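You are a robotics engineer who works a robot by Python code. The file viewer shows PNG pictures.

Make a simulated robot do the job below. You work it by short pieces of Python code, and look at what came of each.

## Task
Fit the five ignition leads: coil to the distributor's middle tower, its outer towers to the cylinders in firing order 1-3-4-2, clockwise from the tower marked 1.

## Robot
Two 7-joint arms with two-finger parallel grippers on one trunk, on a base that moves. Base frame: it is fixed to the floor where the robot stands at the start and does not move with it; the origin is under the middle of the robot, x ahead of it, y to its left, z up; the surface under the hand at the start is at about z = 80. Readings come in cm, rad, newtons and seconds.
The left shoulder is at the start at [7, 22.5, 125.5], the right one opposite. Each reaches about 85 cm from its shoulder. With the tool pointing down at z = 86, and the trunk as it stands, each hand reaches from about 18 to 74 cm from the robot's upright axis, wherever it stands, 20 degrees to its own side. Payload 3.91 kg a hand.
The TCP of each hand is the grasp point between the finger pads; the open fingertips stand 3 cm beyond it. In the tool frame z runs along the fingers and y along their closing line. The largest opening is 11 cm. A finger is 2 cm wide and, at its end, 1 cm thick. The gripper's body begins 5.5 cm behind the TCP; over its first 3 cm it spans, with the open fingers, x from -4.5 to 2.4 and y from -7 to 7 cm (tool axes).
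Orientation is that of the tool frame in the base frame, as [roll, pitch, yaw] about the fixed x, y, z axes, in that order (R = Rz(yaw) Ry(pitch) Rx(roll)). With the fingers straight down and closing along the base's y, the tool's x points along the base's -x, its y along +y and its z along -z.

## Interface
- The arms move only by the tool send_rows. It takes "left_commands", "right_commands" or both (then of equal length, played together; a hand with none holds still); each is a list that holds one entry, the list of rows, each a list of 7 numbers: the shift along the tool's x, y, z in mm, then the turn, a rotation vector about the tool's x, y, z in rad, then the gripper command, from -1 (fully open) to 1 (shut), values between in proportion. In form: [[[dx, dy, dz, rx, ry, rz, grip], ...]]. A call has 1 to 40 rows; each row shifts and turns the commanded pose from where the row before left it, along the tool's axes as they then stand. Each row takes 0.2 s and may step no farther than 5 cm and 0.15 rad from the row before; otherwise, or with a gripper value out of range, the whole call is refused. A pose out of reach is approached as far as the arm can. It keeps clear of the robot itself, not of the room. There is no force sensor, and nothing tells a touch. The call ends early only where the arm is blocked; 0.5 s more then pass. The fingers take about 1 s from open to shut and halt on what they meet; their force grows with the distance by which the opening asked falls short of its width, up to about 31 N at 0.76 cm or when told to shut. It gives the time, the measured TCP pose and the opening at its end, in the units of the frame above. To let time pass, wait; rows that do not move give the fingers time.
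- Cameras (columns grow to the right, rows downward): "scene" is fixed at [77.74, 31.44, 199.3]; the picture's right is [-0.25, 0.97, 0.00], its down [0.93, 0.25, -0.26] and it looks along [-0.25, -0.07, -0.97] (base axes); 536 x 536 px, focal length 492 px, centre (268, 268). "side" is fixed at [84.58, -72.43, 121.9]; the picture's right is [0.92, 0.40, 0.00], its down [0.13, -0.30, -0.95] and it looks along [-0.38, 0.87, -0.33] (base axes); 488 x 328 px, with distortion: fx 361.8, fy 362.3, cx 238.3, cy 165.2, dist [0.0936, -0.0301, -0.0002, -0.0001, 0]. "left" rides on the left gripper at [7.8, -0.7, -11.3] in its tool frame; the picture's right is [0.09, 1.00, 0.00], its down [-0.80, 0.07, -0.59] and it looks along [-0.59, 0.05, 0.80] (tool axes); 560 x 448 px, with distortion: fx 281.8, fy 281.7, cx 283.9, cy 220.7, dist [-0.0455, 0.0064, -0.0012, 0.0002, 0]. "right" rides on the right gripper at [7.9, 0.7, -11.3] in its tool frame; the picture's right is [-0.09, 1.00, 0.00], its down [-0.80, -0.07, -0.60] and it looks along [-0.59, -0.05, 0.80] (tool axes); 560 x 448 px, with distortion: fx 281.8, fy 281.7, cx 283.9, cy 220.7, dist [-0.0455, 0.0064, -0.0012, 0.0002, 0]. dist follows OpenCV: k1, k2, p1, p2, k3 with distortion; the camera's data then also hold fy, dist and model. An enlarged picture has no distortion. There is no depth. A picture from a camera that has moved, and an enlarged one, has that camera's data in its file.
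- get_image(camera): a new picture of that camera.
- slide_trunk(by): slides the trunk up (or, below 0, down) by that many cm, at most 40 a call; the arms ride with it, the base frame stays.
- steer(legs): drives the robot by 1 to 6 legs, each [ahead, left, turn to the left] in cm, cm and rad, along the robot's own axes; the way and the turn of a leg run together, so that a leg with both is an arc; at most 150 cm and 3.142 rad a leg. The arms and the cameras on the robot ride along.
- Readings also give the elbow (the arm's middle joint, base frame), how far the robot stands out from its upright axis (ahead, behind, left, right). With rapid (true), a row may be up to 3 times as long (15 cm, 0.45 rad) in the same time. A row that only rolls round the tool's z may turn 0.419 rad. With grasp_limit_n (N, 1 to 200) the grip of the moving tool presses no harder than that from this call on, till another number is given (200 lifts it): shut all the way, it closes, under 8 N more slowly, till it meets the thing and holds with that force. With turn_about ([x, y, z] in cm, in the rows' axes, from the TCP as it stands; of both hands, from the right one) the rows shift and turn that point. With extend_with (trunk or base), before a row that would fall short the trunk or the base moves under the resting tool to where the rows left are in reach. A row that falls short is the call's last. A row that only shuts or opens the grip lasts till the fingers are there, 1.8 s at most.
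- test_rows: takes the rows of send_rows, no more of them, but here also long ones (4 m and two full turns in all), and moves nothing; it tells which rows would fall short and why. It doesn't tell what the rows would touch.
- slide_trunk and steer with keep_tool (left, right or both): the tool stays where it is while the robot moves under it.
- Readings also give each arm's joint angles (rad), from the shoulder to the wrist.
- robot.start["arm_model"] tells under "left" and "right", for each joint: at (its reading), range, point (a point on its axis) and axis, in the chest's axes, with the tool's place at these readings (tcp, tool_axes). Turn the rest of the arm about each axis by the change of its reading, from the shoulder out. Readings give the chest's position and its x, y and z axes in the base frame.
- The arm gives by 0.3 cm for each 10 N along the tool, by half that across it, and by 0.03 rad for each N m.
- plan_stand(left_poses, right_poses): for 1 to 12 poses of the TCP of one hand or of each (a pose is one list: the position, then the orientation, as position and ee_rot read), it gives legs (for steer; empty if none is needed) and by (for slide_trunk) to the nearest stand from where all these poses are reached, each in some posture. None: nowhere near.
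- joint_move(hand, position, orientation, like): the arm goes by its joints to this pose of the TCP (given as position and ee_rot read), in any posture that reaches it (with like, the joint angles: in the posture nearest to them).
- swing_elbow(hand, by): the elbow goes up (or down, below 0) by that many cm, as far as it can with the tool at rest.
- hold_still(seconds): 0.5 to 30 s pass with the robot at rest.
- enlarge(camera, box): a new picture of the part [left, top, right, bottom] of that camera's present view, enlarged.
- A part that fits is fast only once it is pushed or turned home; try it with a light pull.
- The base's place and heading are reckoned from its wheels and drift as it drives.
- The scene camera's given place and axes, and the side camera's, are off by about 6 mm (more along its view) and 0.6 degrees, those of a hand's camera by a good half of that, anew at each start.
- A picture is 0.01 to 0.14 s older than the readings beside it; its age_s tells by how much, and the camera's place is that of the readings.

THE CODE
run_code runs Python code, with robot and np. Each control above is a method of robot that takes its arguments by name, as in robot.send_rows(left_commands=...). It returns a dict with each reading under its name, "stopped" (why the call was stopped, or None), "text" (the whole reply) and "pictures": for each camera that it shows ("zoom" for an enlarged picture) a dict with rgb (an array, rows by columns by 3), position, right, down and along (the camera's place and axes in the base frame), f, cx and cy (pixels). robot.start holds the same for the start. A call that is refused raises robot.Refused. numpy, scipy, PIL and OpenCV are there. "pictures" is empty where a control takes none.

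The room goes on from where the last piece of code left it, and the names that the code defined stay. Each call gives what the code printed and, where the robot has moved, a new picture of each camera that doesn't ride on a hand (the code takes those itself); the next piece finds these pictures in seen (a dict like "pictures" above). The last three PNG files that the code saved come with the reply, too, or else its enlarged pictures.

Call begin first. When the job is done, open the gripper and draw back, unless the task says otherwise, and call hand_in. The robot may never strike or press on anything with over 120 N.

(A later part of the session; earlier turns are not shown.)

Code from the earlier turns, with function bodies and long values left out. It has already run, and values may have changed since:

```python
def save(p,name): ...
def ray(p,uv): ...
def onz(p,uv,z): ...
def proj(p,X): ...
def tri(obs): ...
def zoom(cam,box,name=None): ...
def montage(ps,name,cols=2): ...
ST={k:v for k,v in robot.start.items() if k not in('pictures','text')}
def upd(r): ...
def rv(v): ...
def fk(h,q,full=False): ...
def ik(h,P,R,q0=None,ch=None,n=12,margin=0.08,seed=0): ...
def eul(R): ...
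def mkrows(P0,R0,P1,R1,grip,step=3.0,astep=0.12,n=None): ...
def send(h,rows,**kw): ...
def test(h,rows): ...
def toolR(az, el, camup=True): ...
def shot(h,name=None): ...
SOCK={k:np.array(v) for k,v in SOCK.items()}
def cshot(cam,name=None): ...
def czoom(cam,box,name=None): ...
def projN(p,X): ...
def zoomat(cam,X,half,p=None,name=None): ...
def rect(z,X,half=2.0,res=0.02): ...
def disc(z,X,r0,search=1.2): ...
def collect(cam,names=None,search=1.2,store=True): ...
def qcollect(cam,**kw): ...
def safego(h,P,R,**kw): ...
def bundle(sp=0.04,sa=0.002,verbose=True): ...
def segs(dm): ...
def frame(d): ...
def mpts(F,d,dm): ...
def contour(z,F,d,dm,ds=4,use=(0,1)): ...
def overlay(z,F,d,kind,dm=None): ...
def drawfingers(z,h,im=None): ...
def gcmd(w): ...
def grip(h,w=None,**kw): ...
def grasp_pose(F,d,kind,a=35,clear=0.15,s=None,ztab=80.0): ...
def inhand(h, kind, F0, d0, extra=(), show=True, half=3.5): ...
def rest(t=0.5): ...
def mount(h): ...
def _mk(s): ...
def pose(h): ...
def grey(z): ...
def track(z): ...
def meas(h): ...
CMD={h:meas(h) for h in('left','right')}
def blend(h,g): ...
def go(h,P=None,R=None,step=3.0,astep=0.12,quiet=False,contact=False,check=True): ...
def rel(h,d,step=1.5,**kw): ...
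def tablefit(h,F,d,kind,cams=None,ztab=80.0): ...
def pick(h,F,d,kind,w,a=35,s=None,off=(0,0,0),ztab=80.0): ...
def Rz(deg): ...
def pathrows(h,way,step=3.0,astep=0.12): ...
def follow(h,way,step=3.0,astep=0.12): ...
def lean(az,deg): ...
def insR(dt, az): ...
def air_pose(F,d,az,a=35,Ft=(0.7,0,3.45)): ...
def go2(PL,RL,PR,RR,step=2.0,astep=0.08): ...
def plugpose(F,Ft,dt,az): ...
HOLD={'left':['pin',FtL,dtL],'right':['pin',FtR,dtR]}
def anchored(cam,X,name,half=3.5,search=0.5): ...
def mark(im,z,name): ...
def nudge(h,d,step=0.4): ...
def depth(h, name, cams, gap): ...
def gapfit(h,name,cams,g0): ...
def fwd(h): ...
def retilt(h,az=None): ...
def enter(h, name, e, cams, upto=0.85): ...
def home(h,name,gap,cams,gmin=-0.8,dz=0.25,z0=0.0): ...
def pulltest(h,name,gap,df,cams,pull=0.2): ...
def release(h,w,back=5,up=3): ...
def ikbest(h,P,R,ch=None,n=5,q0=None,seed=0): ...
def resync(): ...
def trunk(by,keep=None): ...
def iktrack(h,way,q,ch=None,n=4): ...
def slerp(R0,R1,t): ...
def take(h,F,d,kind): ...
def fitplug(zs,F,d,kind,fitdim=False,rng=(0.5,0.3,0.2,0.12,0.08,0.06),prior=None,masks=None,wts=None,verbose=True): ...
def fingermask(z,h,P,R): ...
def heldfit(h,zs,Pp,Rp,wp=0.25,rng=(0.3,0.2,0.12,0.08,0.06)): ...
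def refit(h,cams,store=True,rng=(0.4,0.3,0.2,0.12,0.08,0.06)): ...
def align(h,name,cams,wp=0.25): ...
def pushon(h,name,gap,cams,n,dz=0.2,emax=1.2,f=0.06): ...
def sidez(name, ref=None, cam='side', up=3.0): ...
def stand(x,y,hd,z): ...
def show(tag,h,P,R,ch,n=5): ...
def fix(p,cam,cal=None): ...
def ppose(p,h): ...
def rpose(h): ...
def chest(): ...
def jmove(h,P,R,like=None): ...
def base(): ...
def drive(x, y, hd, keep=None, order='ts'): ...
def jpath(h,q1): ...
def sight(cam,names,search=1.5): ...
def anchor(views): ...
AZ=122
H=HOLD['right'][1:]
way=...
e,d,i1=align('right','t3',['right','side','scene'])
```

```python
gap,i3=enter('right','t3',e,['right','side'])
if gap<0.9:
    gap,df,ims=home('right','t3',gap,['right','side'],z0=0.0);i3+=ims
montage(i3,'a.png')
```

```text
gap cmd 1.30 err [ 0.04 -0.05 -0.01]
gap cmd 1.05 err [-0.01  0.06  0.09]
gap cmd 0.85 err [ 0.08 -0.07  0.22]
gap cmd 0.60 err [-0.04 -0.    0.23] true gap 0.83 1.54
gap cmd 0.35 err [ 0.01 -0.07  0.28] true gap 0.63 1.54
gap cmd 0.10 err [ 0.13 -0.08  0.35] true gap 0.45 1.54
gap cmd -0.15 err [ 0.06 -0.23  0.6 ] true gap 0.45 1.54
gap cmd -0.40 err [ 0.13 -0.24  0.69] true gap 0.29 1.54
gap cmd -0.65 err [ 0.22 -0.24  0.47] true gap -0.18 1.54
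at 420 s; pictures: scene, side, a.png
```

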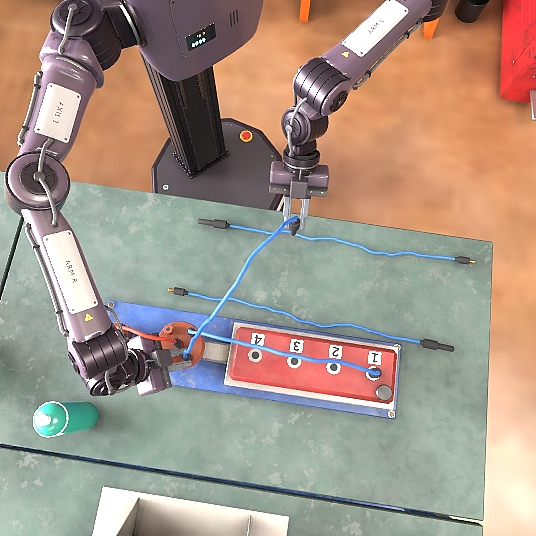

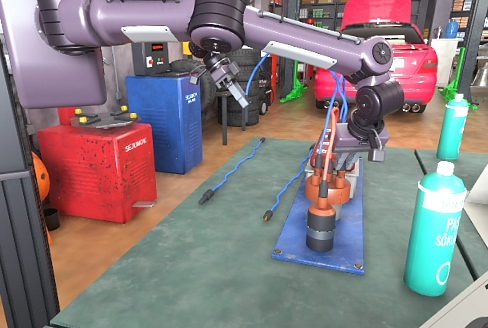

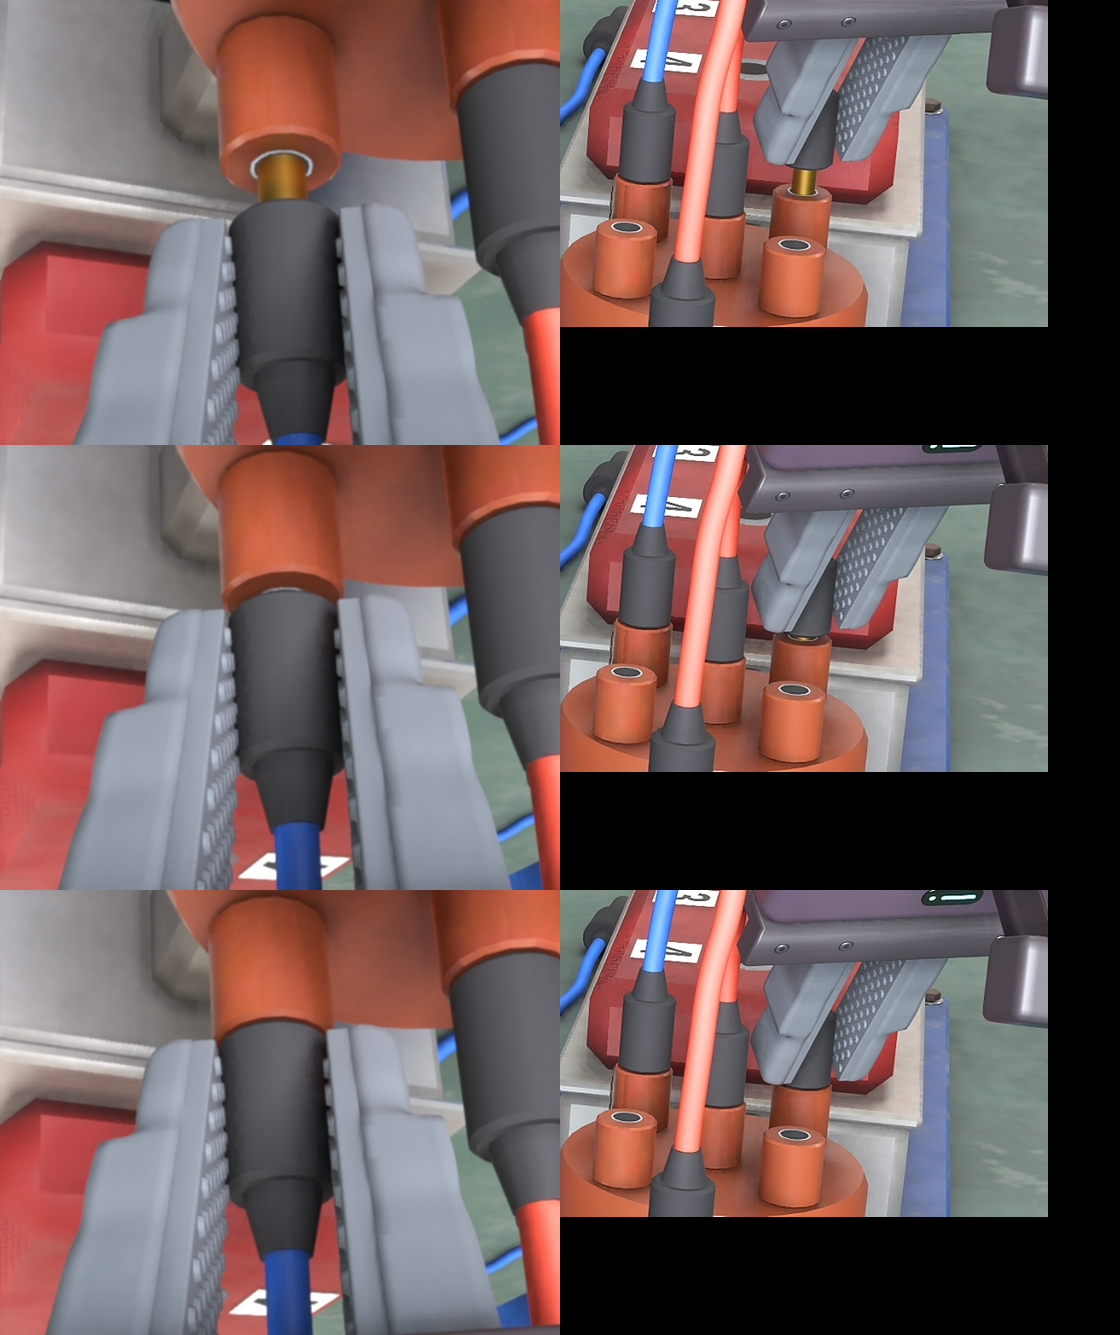

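```python
i1=pulltest('right','t3',gap+0.12,df,['right','side'])
grip('right',2.4)
f=fwd('right');P,R=CMD['right']
way=[(P-2.2*f+[0,0,1.2],R),(P-3*f+[0.5,0,6],R),(P+[1.5,-5,13],Rz(-7)@R),(P+[-1,-7,18],Rz(-15)@R),(P+[-16,-12,19],Rz(-45)@R)]
print(test('right',pathrows('right',way,3,0.12)))
follow('right',way[:3],step=1.0,astep=0.06)
montage(i1+[zoomat('side',[75,5,102],16),zoomat('scene',[75,5,102],14)],'a.png')
```

```text
pull [ 0.04 -0.01 -0.21]
neutral [ 0.04 -0.02 -0.01]
right opening 2.46
every row is in reach
right cmd [76.2 10.2 96.7] err [0.11 0.07 0.12] aerr [-0.02 -0.01 -0.04] q [ 1.69  0.86 -2.17  0.71 -1.05  1.03  0.36] open 2.46
right cmd [ 77.12   9.52 101.5 ] err [-0.01  0.01  0.06] aerr [ 0.08 -0.05 -0.04] q [ 1.83  0.84 -2.33  0.7  -1.09  1.13  0.35] open 2.46
right cmd [ 76.54   7.07 108.5 ] err [ 0.05  0.04 -0.05] aerr [-0.12 -0.05  0.3 ] q [ 2.04  0.99 -2.26  0.86 -1.28  0.96  0.39] open 2.46
at 429 s; pictures: scene, side, a.png
```

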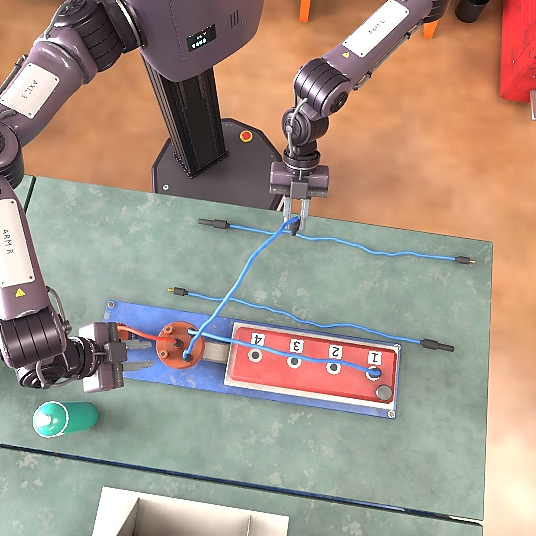

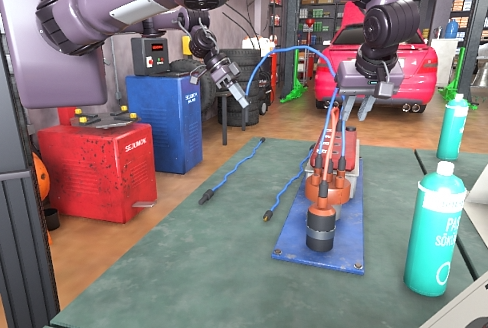

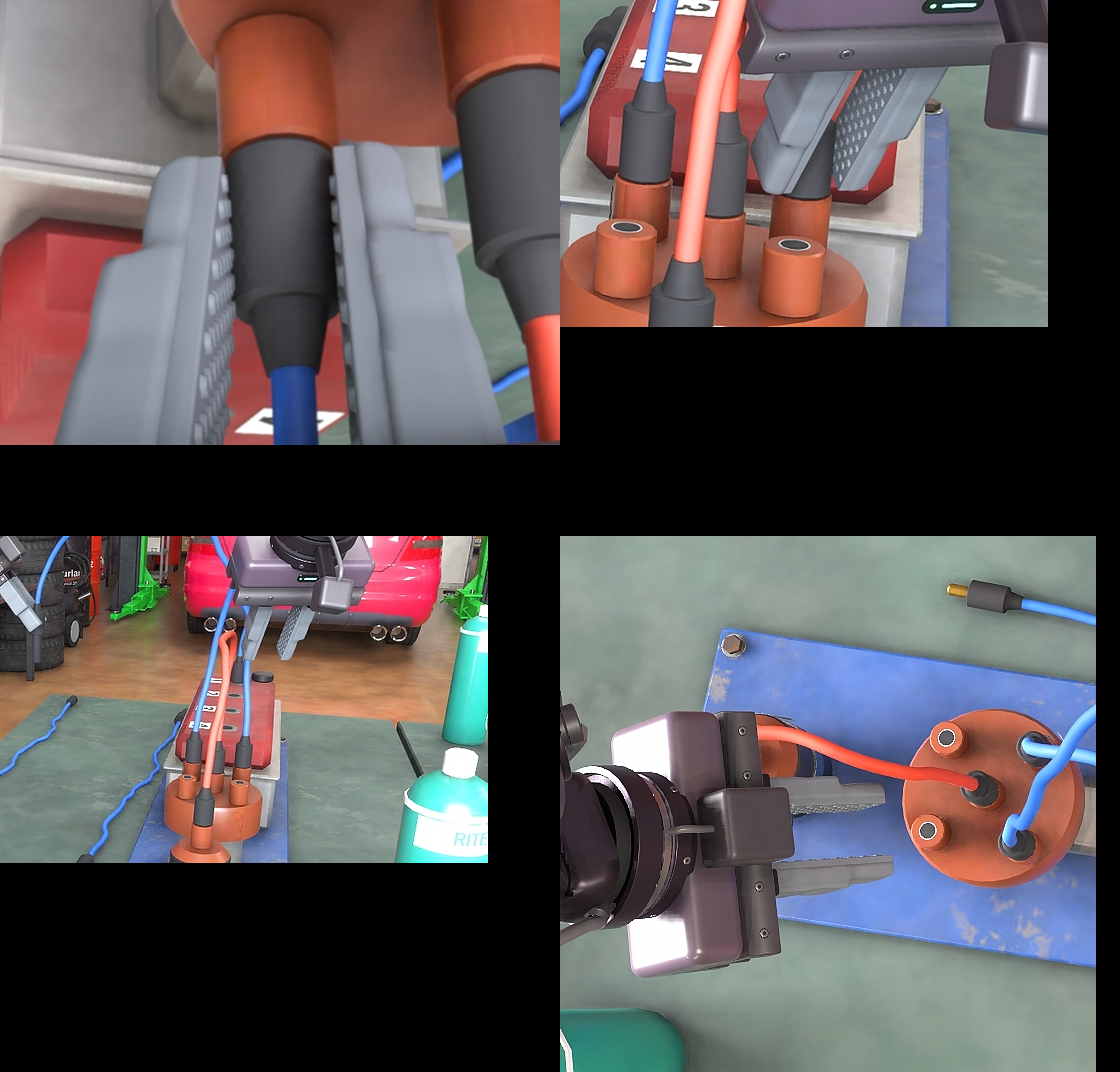

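```python
follow('right',[(P+[0,-8,19.5],Rz(-15)@R),(P+[-16,-12,20],Rz(-45)@R),([50,2,112],toolR(65,55,False))],step=2,astep=0.08)
go('left',*plugpose([47,30,102],*HOLD['left'][1:],-5),step=1.5,astep=0.06)
bx,by,bh=base();r=drive(bx,by,0,keep='left');print(ST['left_joint angles'],ST['left_elbow'])
```

```text
NOT RUN: right hand would fall short: row 8 (row 8: joint 4 at its end (1 is at the shoulder); short by 1.6 cm and 0.035 rad; the last pose is in reach with the trunk moved by -10.0 cm; with extend_with the robot looks for a place from which the rows are in reach)
Traceback (most recent call last):
  File "code88", line 2, in <module>
    follow('right',[(P+[0,-8,19.5],Rz(-15)@R),(P+[-16,-12,20],Rz(-45)@R),([50,2,112],toolR(65,55,False))],step=2,astep=0.08)
    ~~~~~~^^^^^^^^^^^^^^^^^^^^^^^^^^^^^^^^^^^^^^^^^^^^^^^^^^^^^^^^^^^^^^^^^^^^^^^^^^^^^^^^^^^^^^^^^^^^^^^^^^^^^^^^^^^^^^^^^^
  File "code27", line 10, in follow
    if 'every row is in reach' not in t: print('NOT RUN:',t);raise RuntimeError('out of reach')
                                                             ^^^^^^^^^^^^^^^^^^^^^^^^^^^^^^^^^^
RuntimeError: out of reach
at 429 s; pictures: scene, side
```

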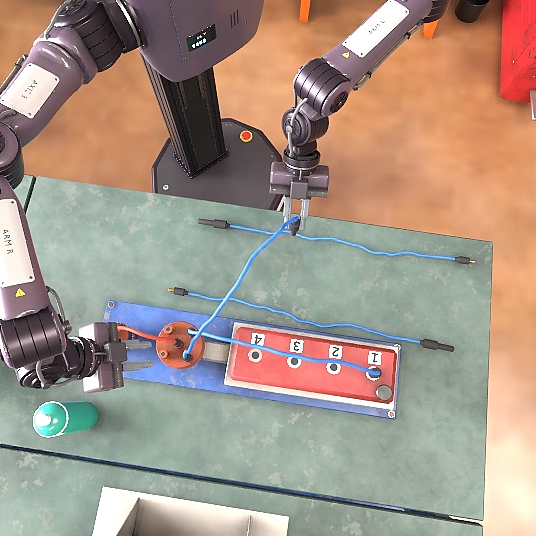

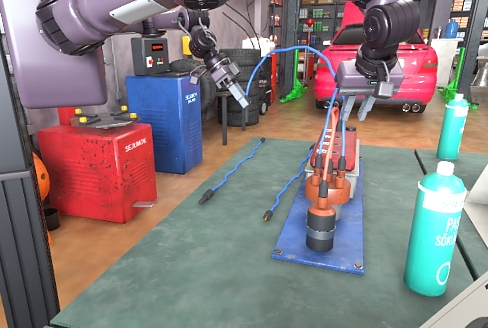

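```python
follow('right',[(P+[0,-8,19.5],Rz(-15)@R),(P+[-16,-10,20],Rz(-45)@R)],step=2,astep=0.08)
go('left',*plugpose([47,30,102],*HOLD['left'][1:],-5),step=1.5,astep=0.06)
bx,by,bh=base();r=drive(bx,by,0,keep='left');print(ST['left_joint angles'],ST['left_elbow'])
```

```text
right cmd [ 75.04   4.07 115.  ] err [-0.04 -0.3   0.06] aerr [ 0.12 -0.27 -0.02] q [ 2.27  1.16 -2.16  1.06 -1.45  0.75  0.52] open 2.46
right cmd [ 59.04   2.07 115.5 ] err [ 0.01 -0.01 -0.14] aerr [ 0.02  0.06 -0.08] q [ 2.3   1.75 -1.74  2.15 -1.48  0.21  1.59] open 2.46
left cmd [ 45.34  30.12 105.44] err [-0.   -0.01 -0.06] aerr [-0.06 -0.05  0.03] q [ 1.62  0.36 -1.59  1.64 -0.93 -0.15  1.85] open 2.04
base [ 3.06 -5.99  0.16] [array([ 45.17,  30.24, 105.36]), array([ 45.2 , -43.55, 115.49])]
[1.634, 1.829, -1.552, 2.372, -1.035, -0.237, 1.965] [5.17, 45.87, 124.6]
at 442 s; pictures: scene, side
```

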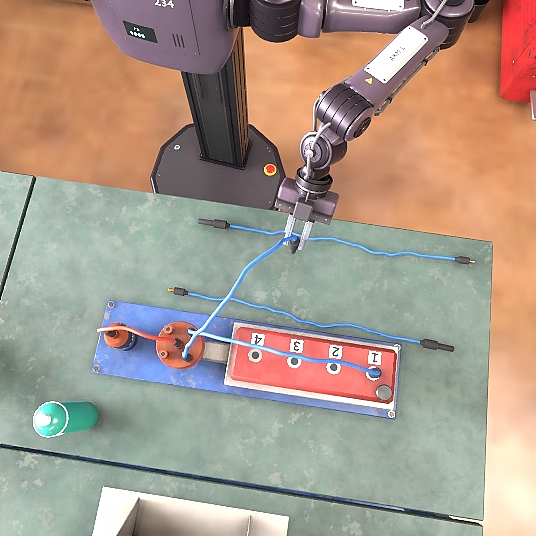

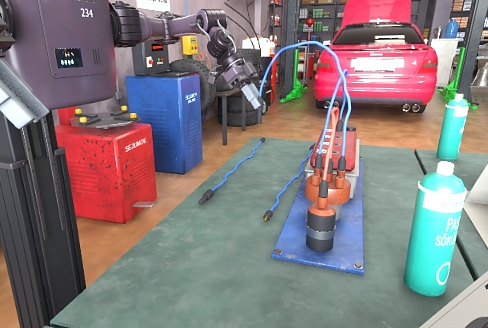

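```python
H=HOLD['left'][1:];V=[];ims=[]
for X in([58,33,102],[62,38,102]):
    go('left',*plugpose(X,*H,-5),step=1.5,astep=0.06);v,im=sight('left',['t2','t4','c4','c3','c2']);V.append(v);ims+=im
anchor(V);print(base())
i1=refit('left',['left','side'],store=False)
montage(i1+[shot('left')],'a.png')
```

```text
left cmd [ 56.34  33.12 105.44] err [ 0.03 -0.04 -0.07] aerr [-0.3  -0.04  0.05] q [ 1.58  1.5  -1.52  1.96 -0.99 -0.21  1.87] open 2.04
   left t2 [-0.28  0.37  0.  ] 
   left t4 [1.04 0.53 0.  ] BAD
   left c4 [-0.33  0.35  0.  ] 
   left c3 [-0.37  0.35  0.  ] 
   left c2 [-0.4   0.37  0.  ] 
left cmd [ 60.34  38.12 105.44] err [0.05 0.06 0.05] aerr [ 0.14 -0.09 -0.26] q [ 1.56  1.43 -1.51  1.71 -0.96 -0.1   1.72] open 2.04
   left t4 [0.09 0.16 0.  ] BAD
   left c4 [-0.09  0.28  0.  ] 
   left c3 [0.34 1.62 0.  ] BAD
   left c2 [-0.2  0.4  0. ] 
anchor shift [ 0.27 -0.35] turn deg -0.22 rms 0.36 [ 0.05  0.   -0.   -0.05 -0.   -0.1 ]
(np.float64(3.2371884455149966), np.float64(-6.085760417133857), np.float64(-0.0662401542562362))
left held [0.8  0.02 3.74] [0.617, -0.0, 0.787] a 38.1 was [0.81 0.02 3.74]
at 446 s; pictures: scene, side, a.png
```

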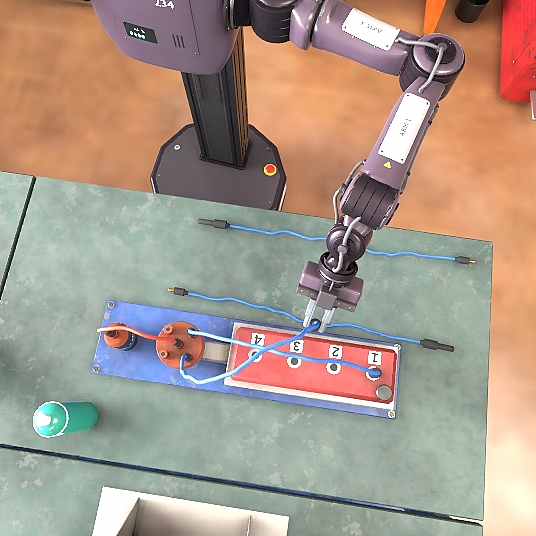

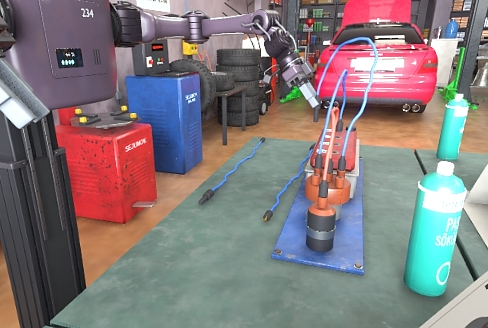

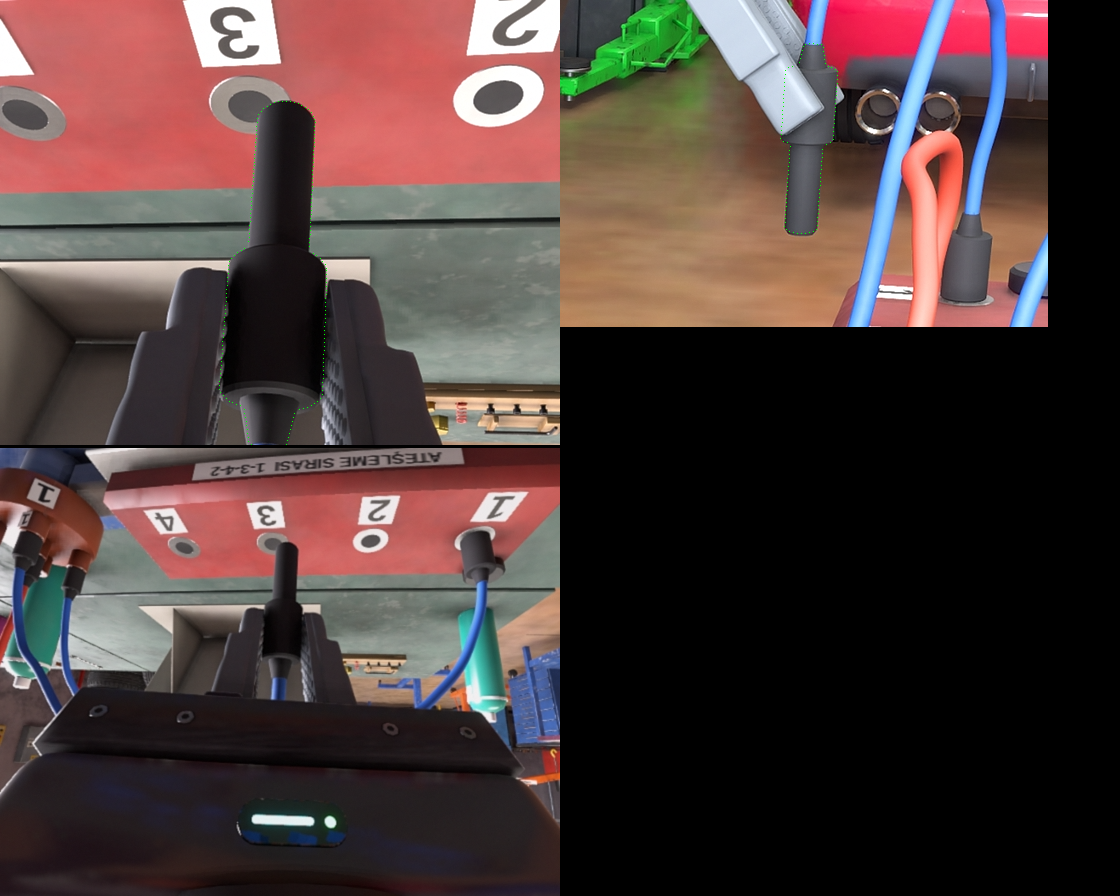

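```python
follow('left',[plugpose(SOCK['c3']+[-4,0.5,7],*H,-5),plugpose(SOCK['c3']+[0,0,6.5],*H,-5),plugpose(SOCK['c3']+[0,0,5.4],*H,-5)],step=0.8);rest()
e,d,i2=align('left','c3',['left','side'])
montage(i2+[zoomat('side',[72,30,105],22),zoomat('scene',[72,30,105],22)],'a.png')
```

```text
left cmd [ 63.48  36.68 102.65] err [ 0.   -0.13  0.02] aerr [-0.07  0.14  0.12] q [ 1.51  1.33 -1.55  1.62 -0.88 -0.14  1.72] open 2.04
left cmd [ 67.48  36.18 102.15] err [-0.06 -0.12  0.06] aerr [-0.05  0.27  0.2 ] q [ 1.51  1.2  -1.53  1.45 -0.89 -0.12  1.69] open 2.04
left cmd [ 67.48  36.18 101.05] err [ 0.02 -0.1  -0.01] aerr [-0.07  0.15  0.19] q [ 1.48  1.2  -1.53  1.45 -0.86 -0.13  1.68] open 2.04
   left disc shift [-0.04 -0.01 -0.04] r 0.82 e 0.004 
   side disc shift [-0.03 -0.    0.  ] r 0.82 e 0.052 BAD
left c3 tip-socket [-0.05 -0.09  1.46] tilt deg [0.19 0.1 ] | hand-cam only [-0.09 -0.09  1.49] | cmd [ 0.   -0.02  1.5 ] | in hand [0.81 0.03 3.77] [ 0.61 -0.    0.79]
at 451 s; pictures: scene, side, a.png
```

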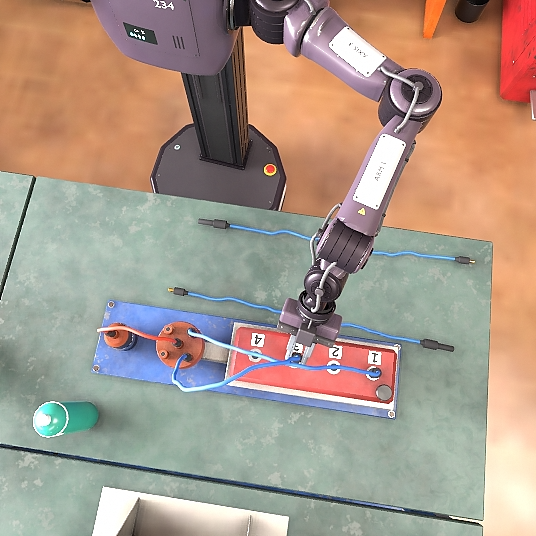

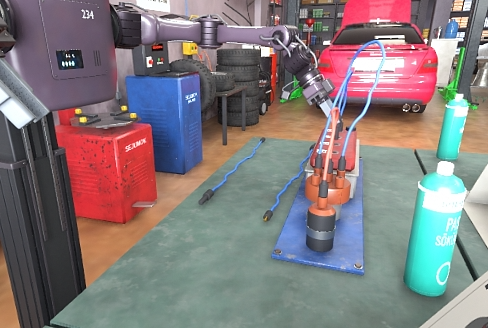

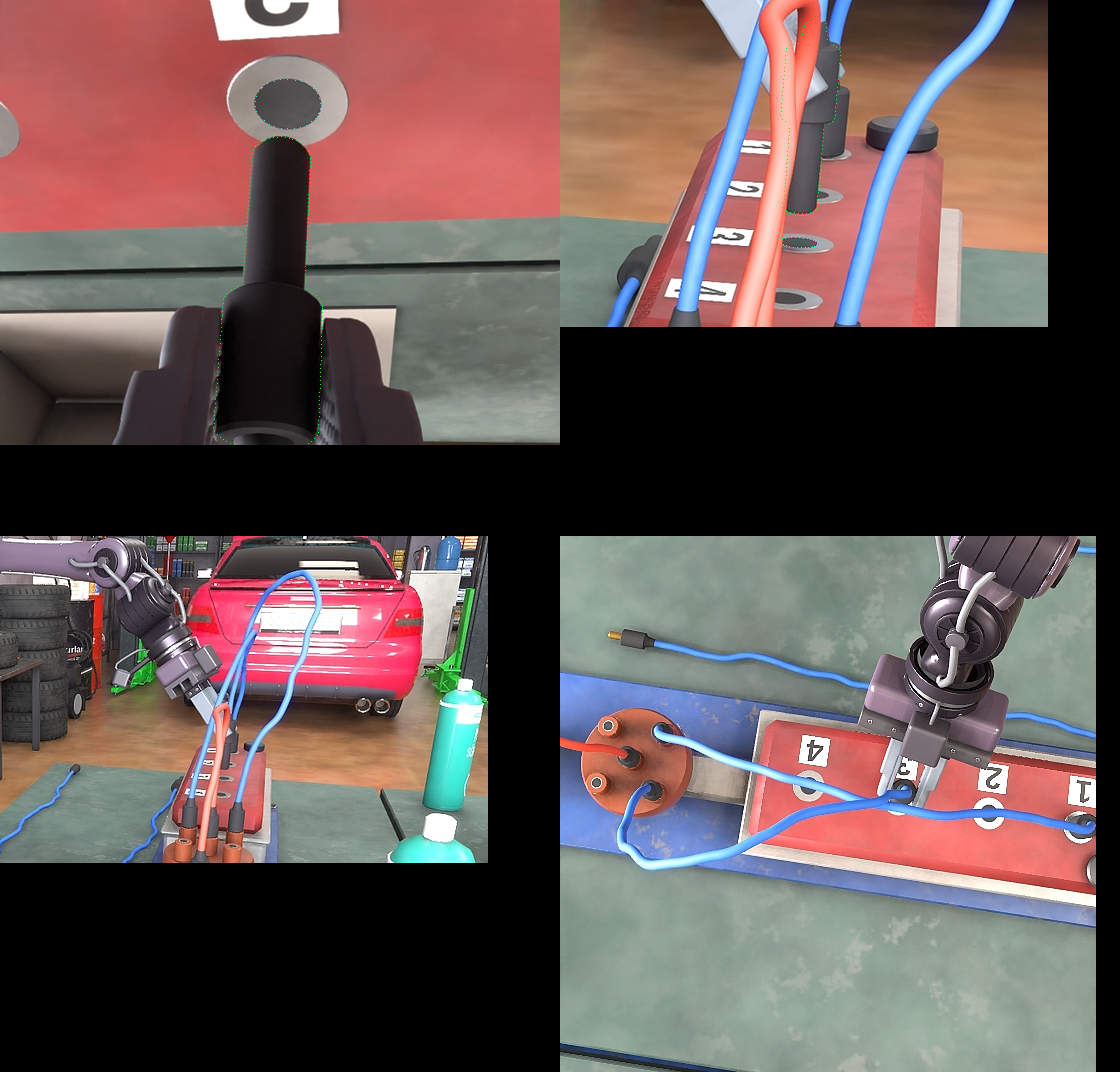

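```python
def seat(h,name,gap,cams):
    ims=[];df=0;er=np.zeros(3);tgs=[]
    for g in (1.5,1.2,0.9,0.6,0.3,0.0,-0.25,-0.45,-0.65,-0.85):
        f=0.07 if (g<1.3 and df<0.2) else 0
        er=nudge(h,np.array([0,0,g-gap])+f*fwd(h));df+=f;gap=g;tg=gap+er[2]
        print('gap cmd %.2f'%gap,'err',er,'true gap %.2f'%tg,ST[h+'_opening']);ims.append(gapfit(h,name,cams,gap))
        if er[2]>1.15: print('too hard');break
        if tg<0.12 and er[2]>0.62: break
    return gap,df,sum(ims[-2:],[])
gap,i3=enter('left','c3',e,['left','side'],upto=1.9)
if gap<2.0:
    gap,df,ims=seat('left','c3',gap,['left','side']);i3+=ims
montage(i3,'a.png')
```

```text
gap cmd 3.80 err [0.02 0.01 0.06]
gap cmd 3.55 err [ 0.13 -0.14  0.13]
gap cmd 3.00 err [ 0.01 -0.12 -0.02]
gap cmd 2.45 err [-0.03 -0.01  0.01]
gap cmd 1.90 err [-0.02 -0.06  0.11]
gap cmd 1.50 err [ 0.05 -0.04  0.23] true gap 1.73 2.04
gap cmd 1.20 err [-0.07 -0.03  0.36] true gap 1.56 2.04
gap cmd 0.90 err [-0.23 -0.03  0.62] true gap 1.52 2.04
gap cmd 0.60 err [-0.2  -0.01  0.53] true gap 1.13 2.04
gap cmd 0.30 err [-0.17 -0.09  0.49] true gap 0.79 2.04
gap cmd 0.00 err [-0.21  0.01  0.52] true gap 0.52 2.04
gap cmd -0.25 err [-0.18  0.02  0.4 ] true gap 0.15 2.04
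gap cmd -0.45 err [-0.19 -0.05  0.55] true gap 0.10 2.04
gap cmd -0.65 err [-0.18 -0.03  0.53] true gap -0.12 2.04
gap cmd -0.85 err [-0.19 -0.03  0.73] true gap -0.12 2.04
at 469 s; pictures: scene, side, a.png
```

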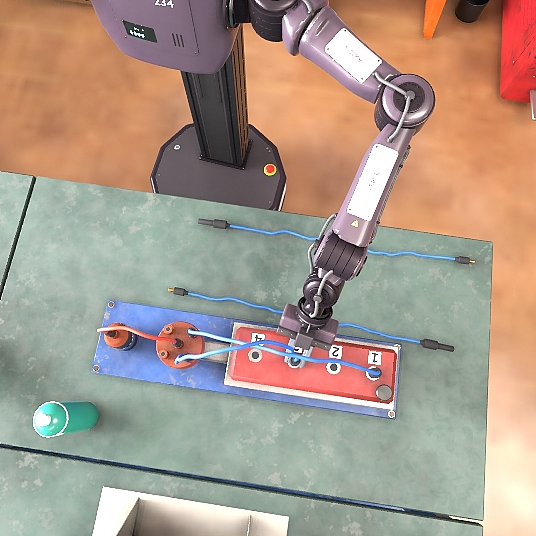

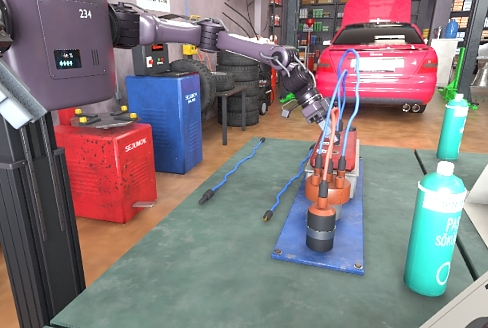

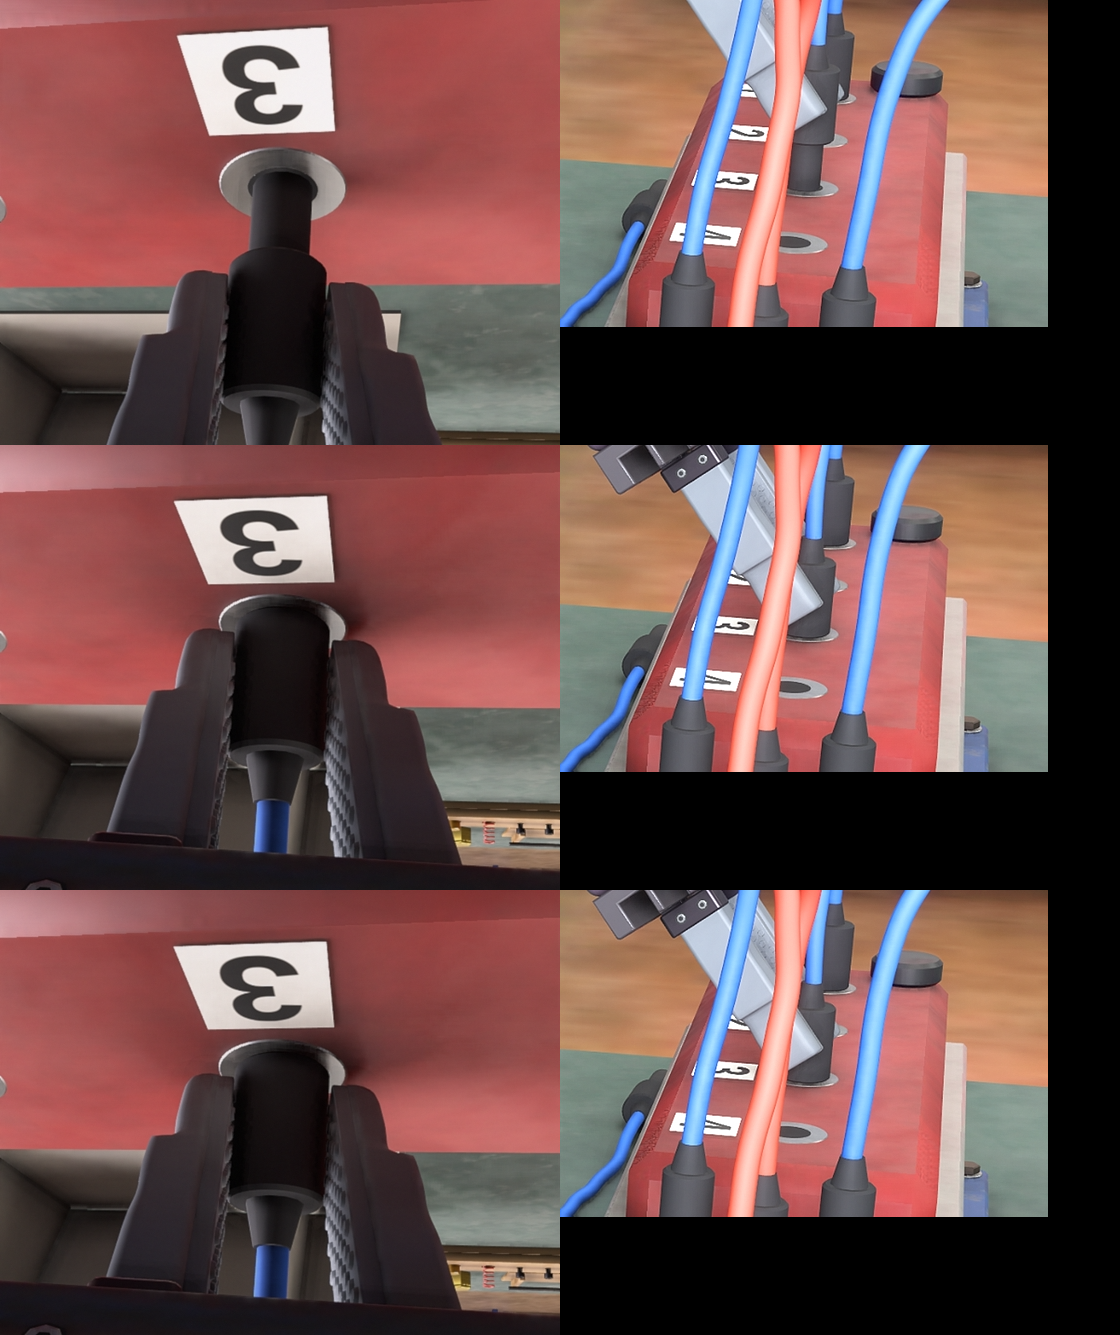

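```python
i1=pulltest('left','c3',gap+0.1,df,['left','side'],pull=0.2)
release('left',3.6,10,3)
go('left',[48,34,104])
montage(i1+[zoomat('side',[72,30,105],22),zoomat('scene',[72,30,105],22)],'a.png')
```

```text
pull [ 0.09 -0.02 -0.16]
neutral [ 0.09 -0.02  0.04]
left opening 3.63
left cmd [57.57 37.09 98.55] err [ 0.09 -0.09 -0.03] aerr [ 0.17 -0.06 -0.02] q [ 1.41  1.51 -1.58  1.81 -0.75 -0.16  1.71] open 3.63
left cmd [ 48.  34. 104.] err [-0.06  0.17 -0.07] aerr [ 0.01 -0.09 -0.02] q [ 1.47  1.82 -1.46  2.22 -0.92 -0.17  1.83] open 3.63
at 479 s; pictures: scene, side, a.png
```

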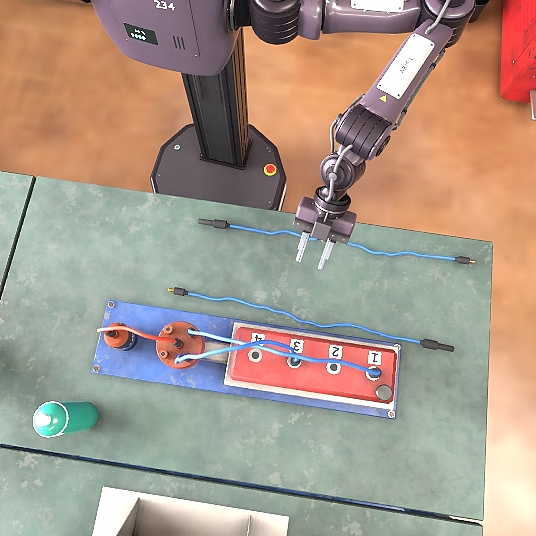

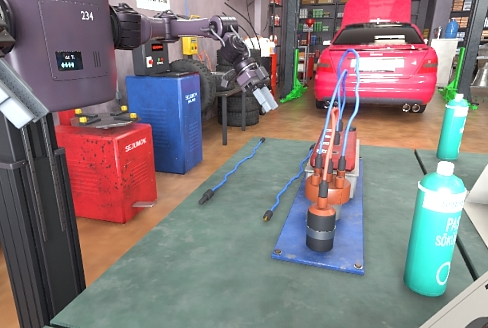

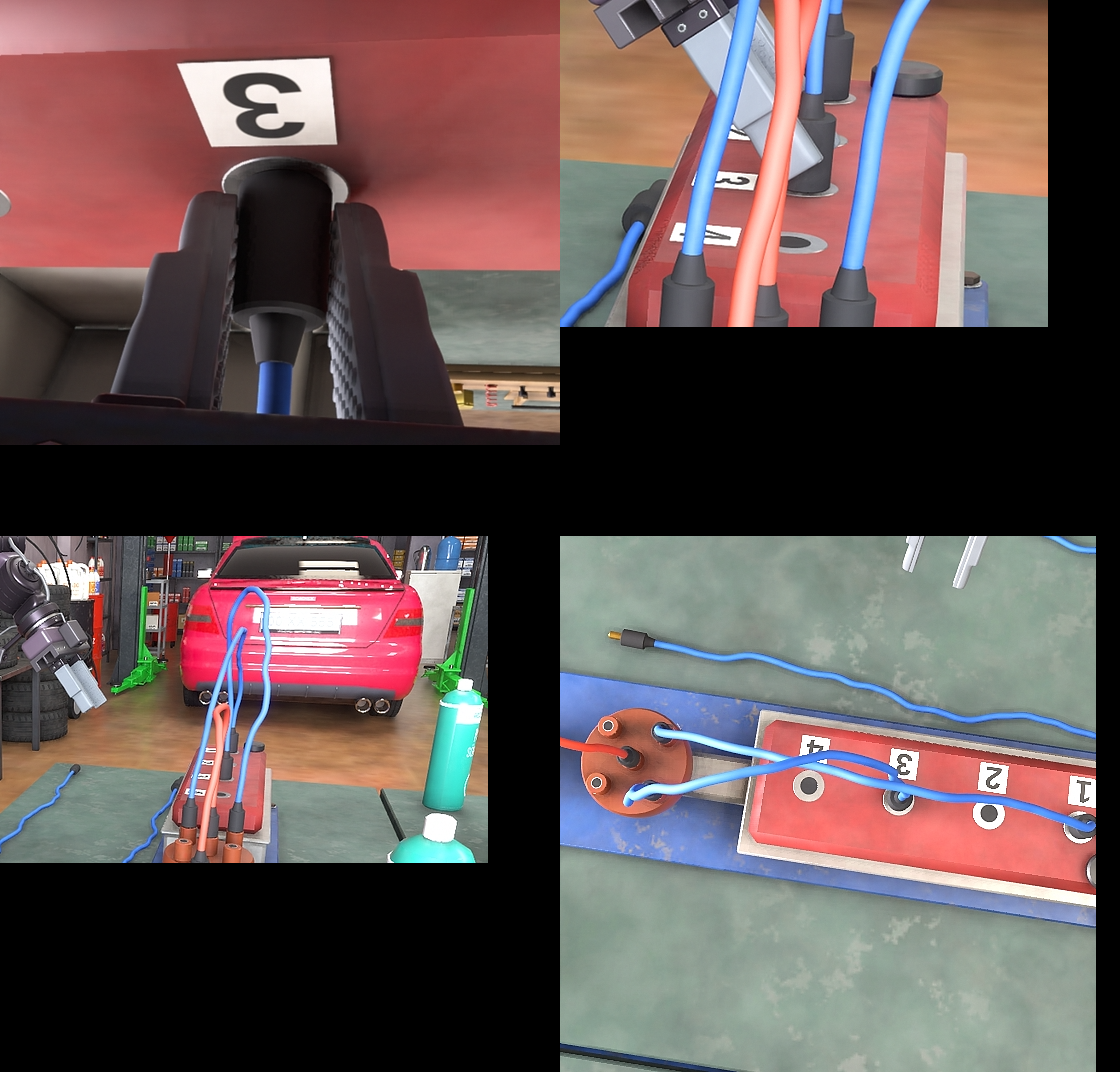

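```python
FB,dB,i1=tablefit('scene',[40.1,7.0,81.1],[0.1,-1,0],'boot',cams=['scene','side'])
PgL,RgL=grasp_pose(FB,dB,'boot',38,s=-1.75)
way=[([47,22,101],toolR(-50,48,False)),([45,17,98],toolR(-72,42,False)@Rz(90)),([42,12,93],toolR(-82,39,False)@Rz(175)),(PgL+[0,0,4],RgL)]
follow('left',way,step=3,astep=0.14);print(ST['left_elbow'])
FB,dB,i2,e=pick('left',FB,dB,'boot',3.6,a=38,s=-1.75)
montage(i1+i2,'a.png')
```

```text
boot F [39.81  8.27 81.1 ] d [0.101, -0.995, 0.002] med res 0.001 [273, 200]
left cmd [ 47.  22. 101.] err [ 0.13 -0.1   0.01] aerr [-0.31 -0.19  0.15] q [ 1.36  1.68 -1.51  2.19 -0.74  0.19  1.25] open 3.63
left cmd [45. 17. 98.] err [-0.12 -0.02 -0.1 ] aerr [ 0.03 -0.1  -0.18] q [ 1.2   1.56 -1.49  2.1  -0.68  0.41 -0.64] open 3.63
left cmd [42. 12. 93.] err [0.07 0.06 0.14] aerr [-0.47 -0.1   0.03] q [ 1.09  1.43 -1.55  2.07 -0.61  0.41 -2.28] open 3.63
left cmd [39.45 11.75 86.78] err [-0.02 -0.06  0.02] aerr [ 0.11 -0.24 -0.16] q [ 0.96  1.38 -1.63  2.   -0.48  0.38 -2.51] open 3.63
[17.0, 45.51, 119.93]
left cmd [39.45 11.75 85.28] err [ 0.04 -0.01  0.1 ] aerr [-0.26  0.25  0.14] q [ 1.02  1.34 -1.73  1.96 -0.43  0.4  -2.52] open 3.63
boot F [39.55  8.47 81.1 ] d [0.101, -0.995, 0.003] med res 0.009 [262]
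left cmd [39.21 12.01 82.78] err [ 0.01  0.06 -0.2 ] aerr [ 0.06  0.16 -0.11] q [ 0.96  1.3  -1.75  1.89 -0.38  0.41 -2.56] open 3.63
at 491 s; pictures: scene, side, a.png
```

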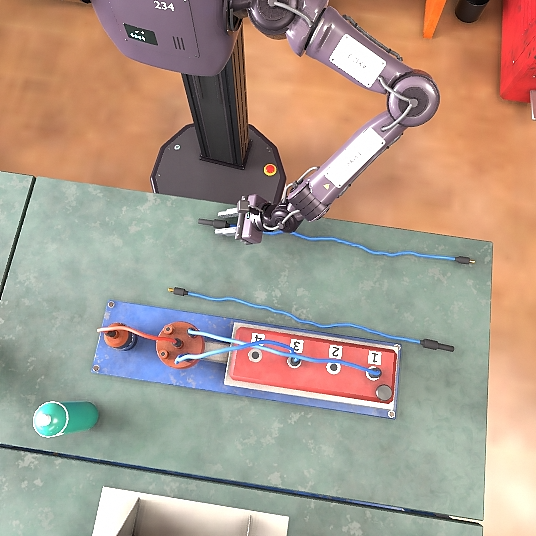

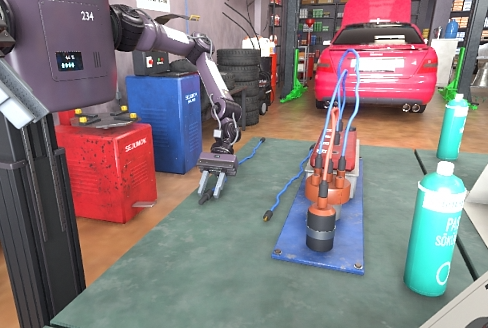

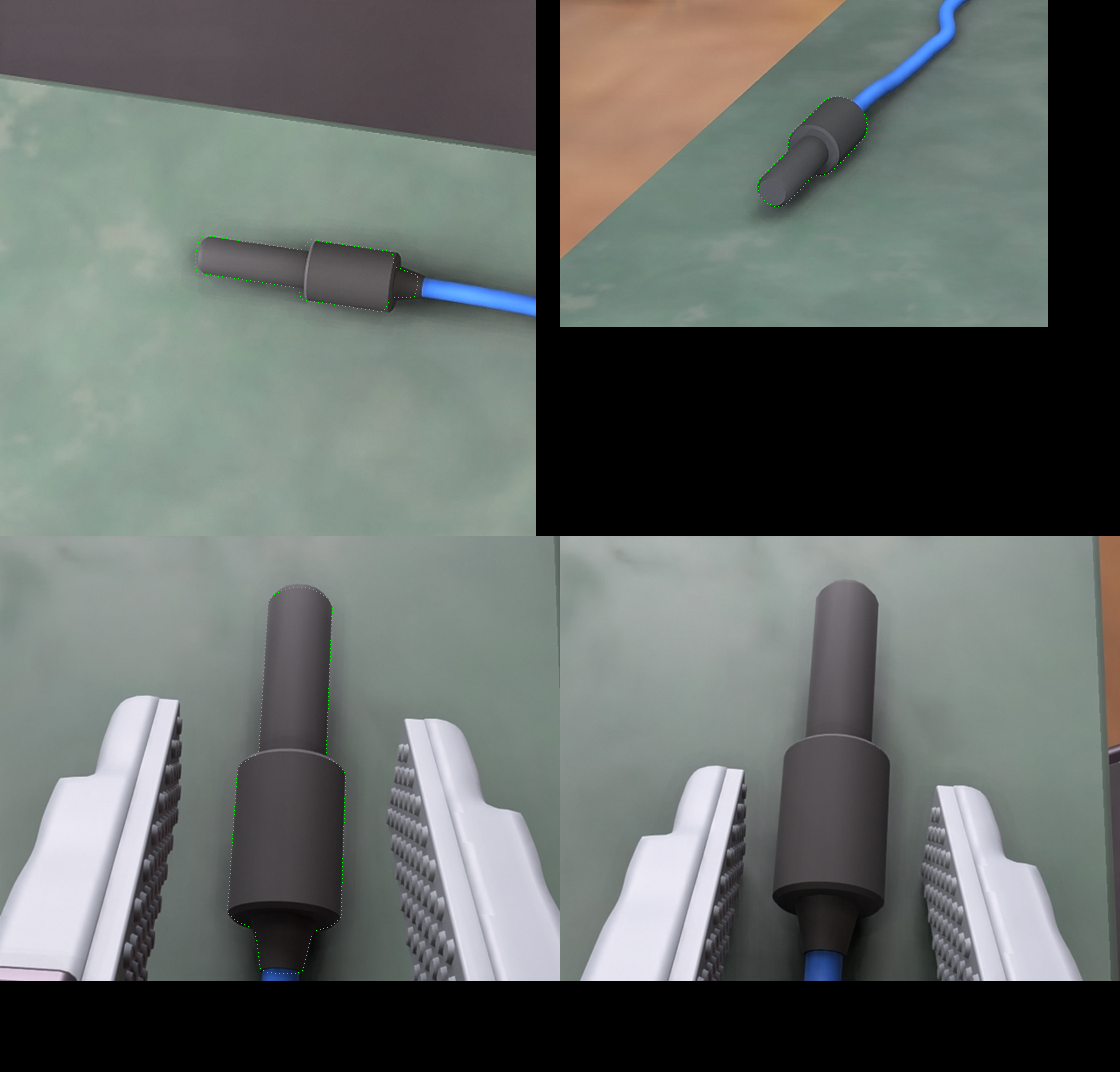

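```python
grip('left');HOLD['left']=['boot',np.array([0.85,0,3.78]),np.array([0.616,0,0.788])]
rel('left',[0.5,1,5]);go('left',[45,20,104],toolR(-70,36),step=2,astep=0.06)
trunk(143.5-ST['chest position'][2])
follow('left',[([47,22,135],toolR(-55,25)),([49,18,145],toolR(-35,20))],step=1.2,astep=0.04);rest(2)
```

```text
left opening 1.91
left cmd [39.71 13.01 87.78] err [ 0.02  0.1  -0.02] aerr [0.21 0.12 0.03] q [ 1.04  1.41 -1.68  2.   -0.49  0.43 -2.51] open 1.91
left cmd [ 45.  20. 104.] err [-0.06  0.12  0.09] aerr [0.05 0.15 0.14] q [ 1.23  1.71 -1.39  2.12 -0.67  0.59 -2.16] open 1.91
chest [3.49, -5.91, 143.23] [array([ 44.76,  19.98, 123.14]), array([ 45.25, -43.8 , 134.69])]
left cmd [ 47.  22. 135.] err [0.06 0.02 0.09] aerr [-0.34 -0.24  0.03] q [ 1.42  1.88 -1.32  2.21 -0.52  0.61 -1.77] open 1.91
left cmd [ 49.  18. 145.] err [0.   0.12 0.21] aerr [ 0.3  -0.1   0.11] q [ 1.54  1.8  -1.06  2.4  -0.64  0.18 -1.26] open 1.91
at 507 s; pictures: scene, side
```

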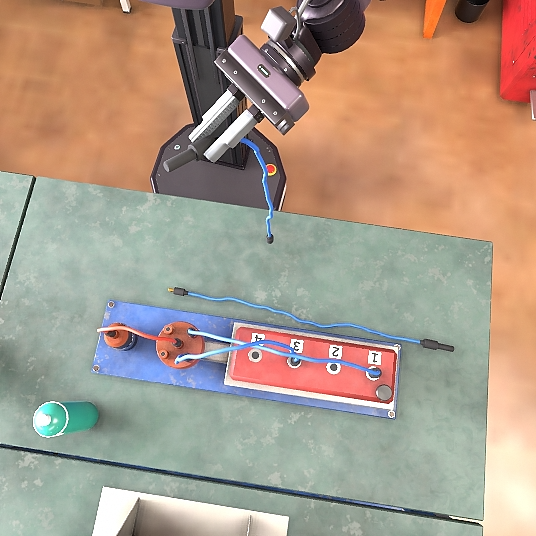

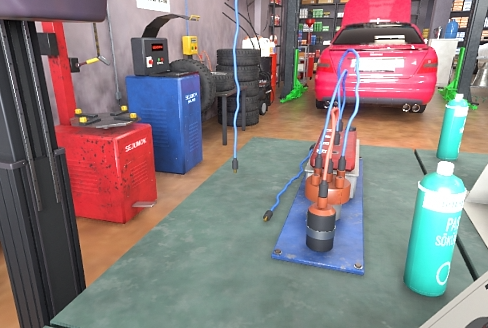

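```python
way=[([54,16,146],toolR(-15,20)@Rz(-45)),([56,15,145],toolR(-2,30)@Rz(-90)),([56,15,142],toolR(5,45)@Rz(-125))]
for P,R in way: print(-R@HOLD['left'][2])
follow('left',way,step=1.2,astep=0.05)
go('right',[44,-22,116],toolR(35,55,False));rest(4)
```

```text
[-0.97 -0.19 -0.14]
[-0.7  -0.59  0.39]
[-0.26 -0.53  0.81]
left cmd [ 54.  16. 146.] err [ 0.04  0.01 -0.19] aerr [ 0.19  0.1  -0.25] q [ 1.54  1.41 -0.96  2.37 -1.03 -0.38 -0.16] open 1.91
left cmd [ 56.  15. 145.] err [-0.01 -0.15 -0.01] aerr [-0.08 -0.03 -0.06] q [ 1.95  1.08 -1.31  2.22 -1.45 -0.43  1.05] open 1.91
left cmd [ 56.  15. 142.] err [-0.01 -0.08 -0.2 ] aerr [ 0.06 -0.05  0.02] q [ 2.35  0.92 -1.81  2.09 -1.41 -0.15  1.85] open 1.91
right cmd [ 44. -22. 116.] err [ 0.1   0.03 -0.04] aerr [ 0.27 -0.19 -0.12] q [ 1.66  1.29 -1.94  2.41 -0.77 -0.44  1.86] open 2.46
at 530 s; pictures: scene, side
```

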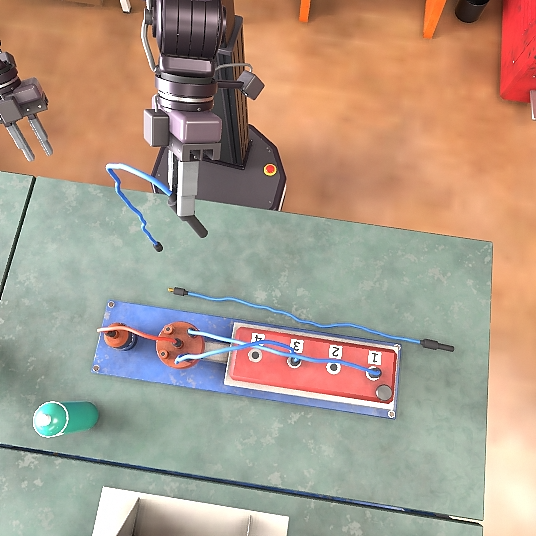

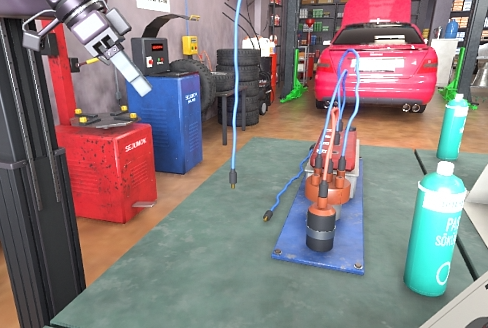

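```python
S=cshot('scene');D_=cshot('side');X0,e=tri([(S,(159,248)),(D_,(233,183))]);print(X0,e)
za=zoomat('side',X0,5);zb=zoomat('scene',X0,5)
Fh,dh,_=fitplug([za,zb],X0,[0,0,-1],'pin',rng=(0.8,0.5,0.3,0.2,0.12,0.08))
AZ=60;Pa,Ra=air_pose(Fh,dh,AZ,35,(0.65,0,3.55));back=-np.array([np.cos(np.radians(AZ)),np.sin(np.radians(AZ)),0])
grip('right',4.0)
follow('right',[(Pa+back*10+[0,0,2],Ra),(Pa+back*4,Ra)],step=2.5);rest(3)
zr=zoomat('right',Fh,4);za=zoomat('side',Fh,5);zb=zoomat('scene',Fh,5)
Fh,dh,_=fitplug([za,zb],Fh,dh,'pin',rng=(0.8,0.5,0.3,0.2,0.12,0.08));F2,d2,_=fitplug([zr],Fh,dh,'pin',prior=lambda F,d:np.r_[0.1*(F-Fh),2*(d-dh)])
montage([overlay(zr,F2,d2,'pin')]+[overlay(z,Fh,dh,'pin') for z in(za,zb)]+[shot('right')],'a.png')
```

```text
[51.82 -0.29 90.27] [0.04, 0.04]
pin F [51.83 -0.24 90.32] d [0.005, -0.013, -1.0] med res 0.009 [151, 104]
right opening 4.06
right cmd [ 46.06 -10.17  95.61] err [-0.11 -0.16 -0.01] aerr [-0.24 -0.15 -0.05] q [ 1.25  0.67 -2.13  1.78 -0.22 -0.32  1.32] open 4.06
right cmd [49.06 -4.97 93.61] err [-0.24 -0.05 -0.03] aerr [-0.14 -0.11  0.09] q [ 1.2   0.47 -2.08  1.58 -0.25 -0.29  1.39] open 4.06
pin F [51.83 -0.25 90.32] d [0.007, -0.02, -1.0] med res 0.003 [151, 104]
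pin F [51.78 -0.15 90.41] d [-0.009, -0.015, -1.0] med res 0.005 [153]
at 539 s; pictures: scene, side, a.png
```

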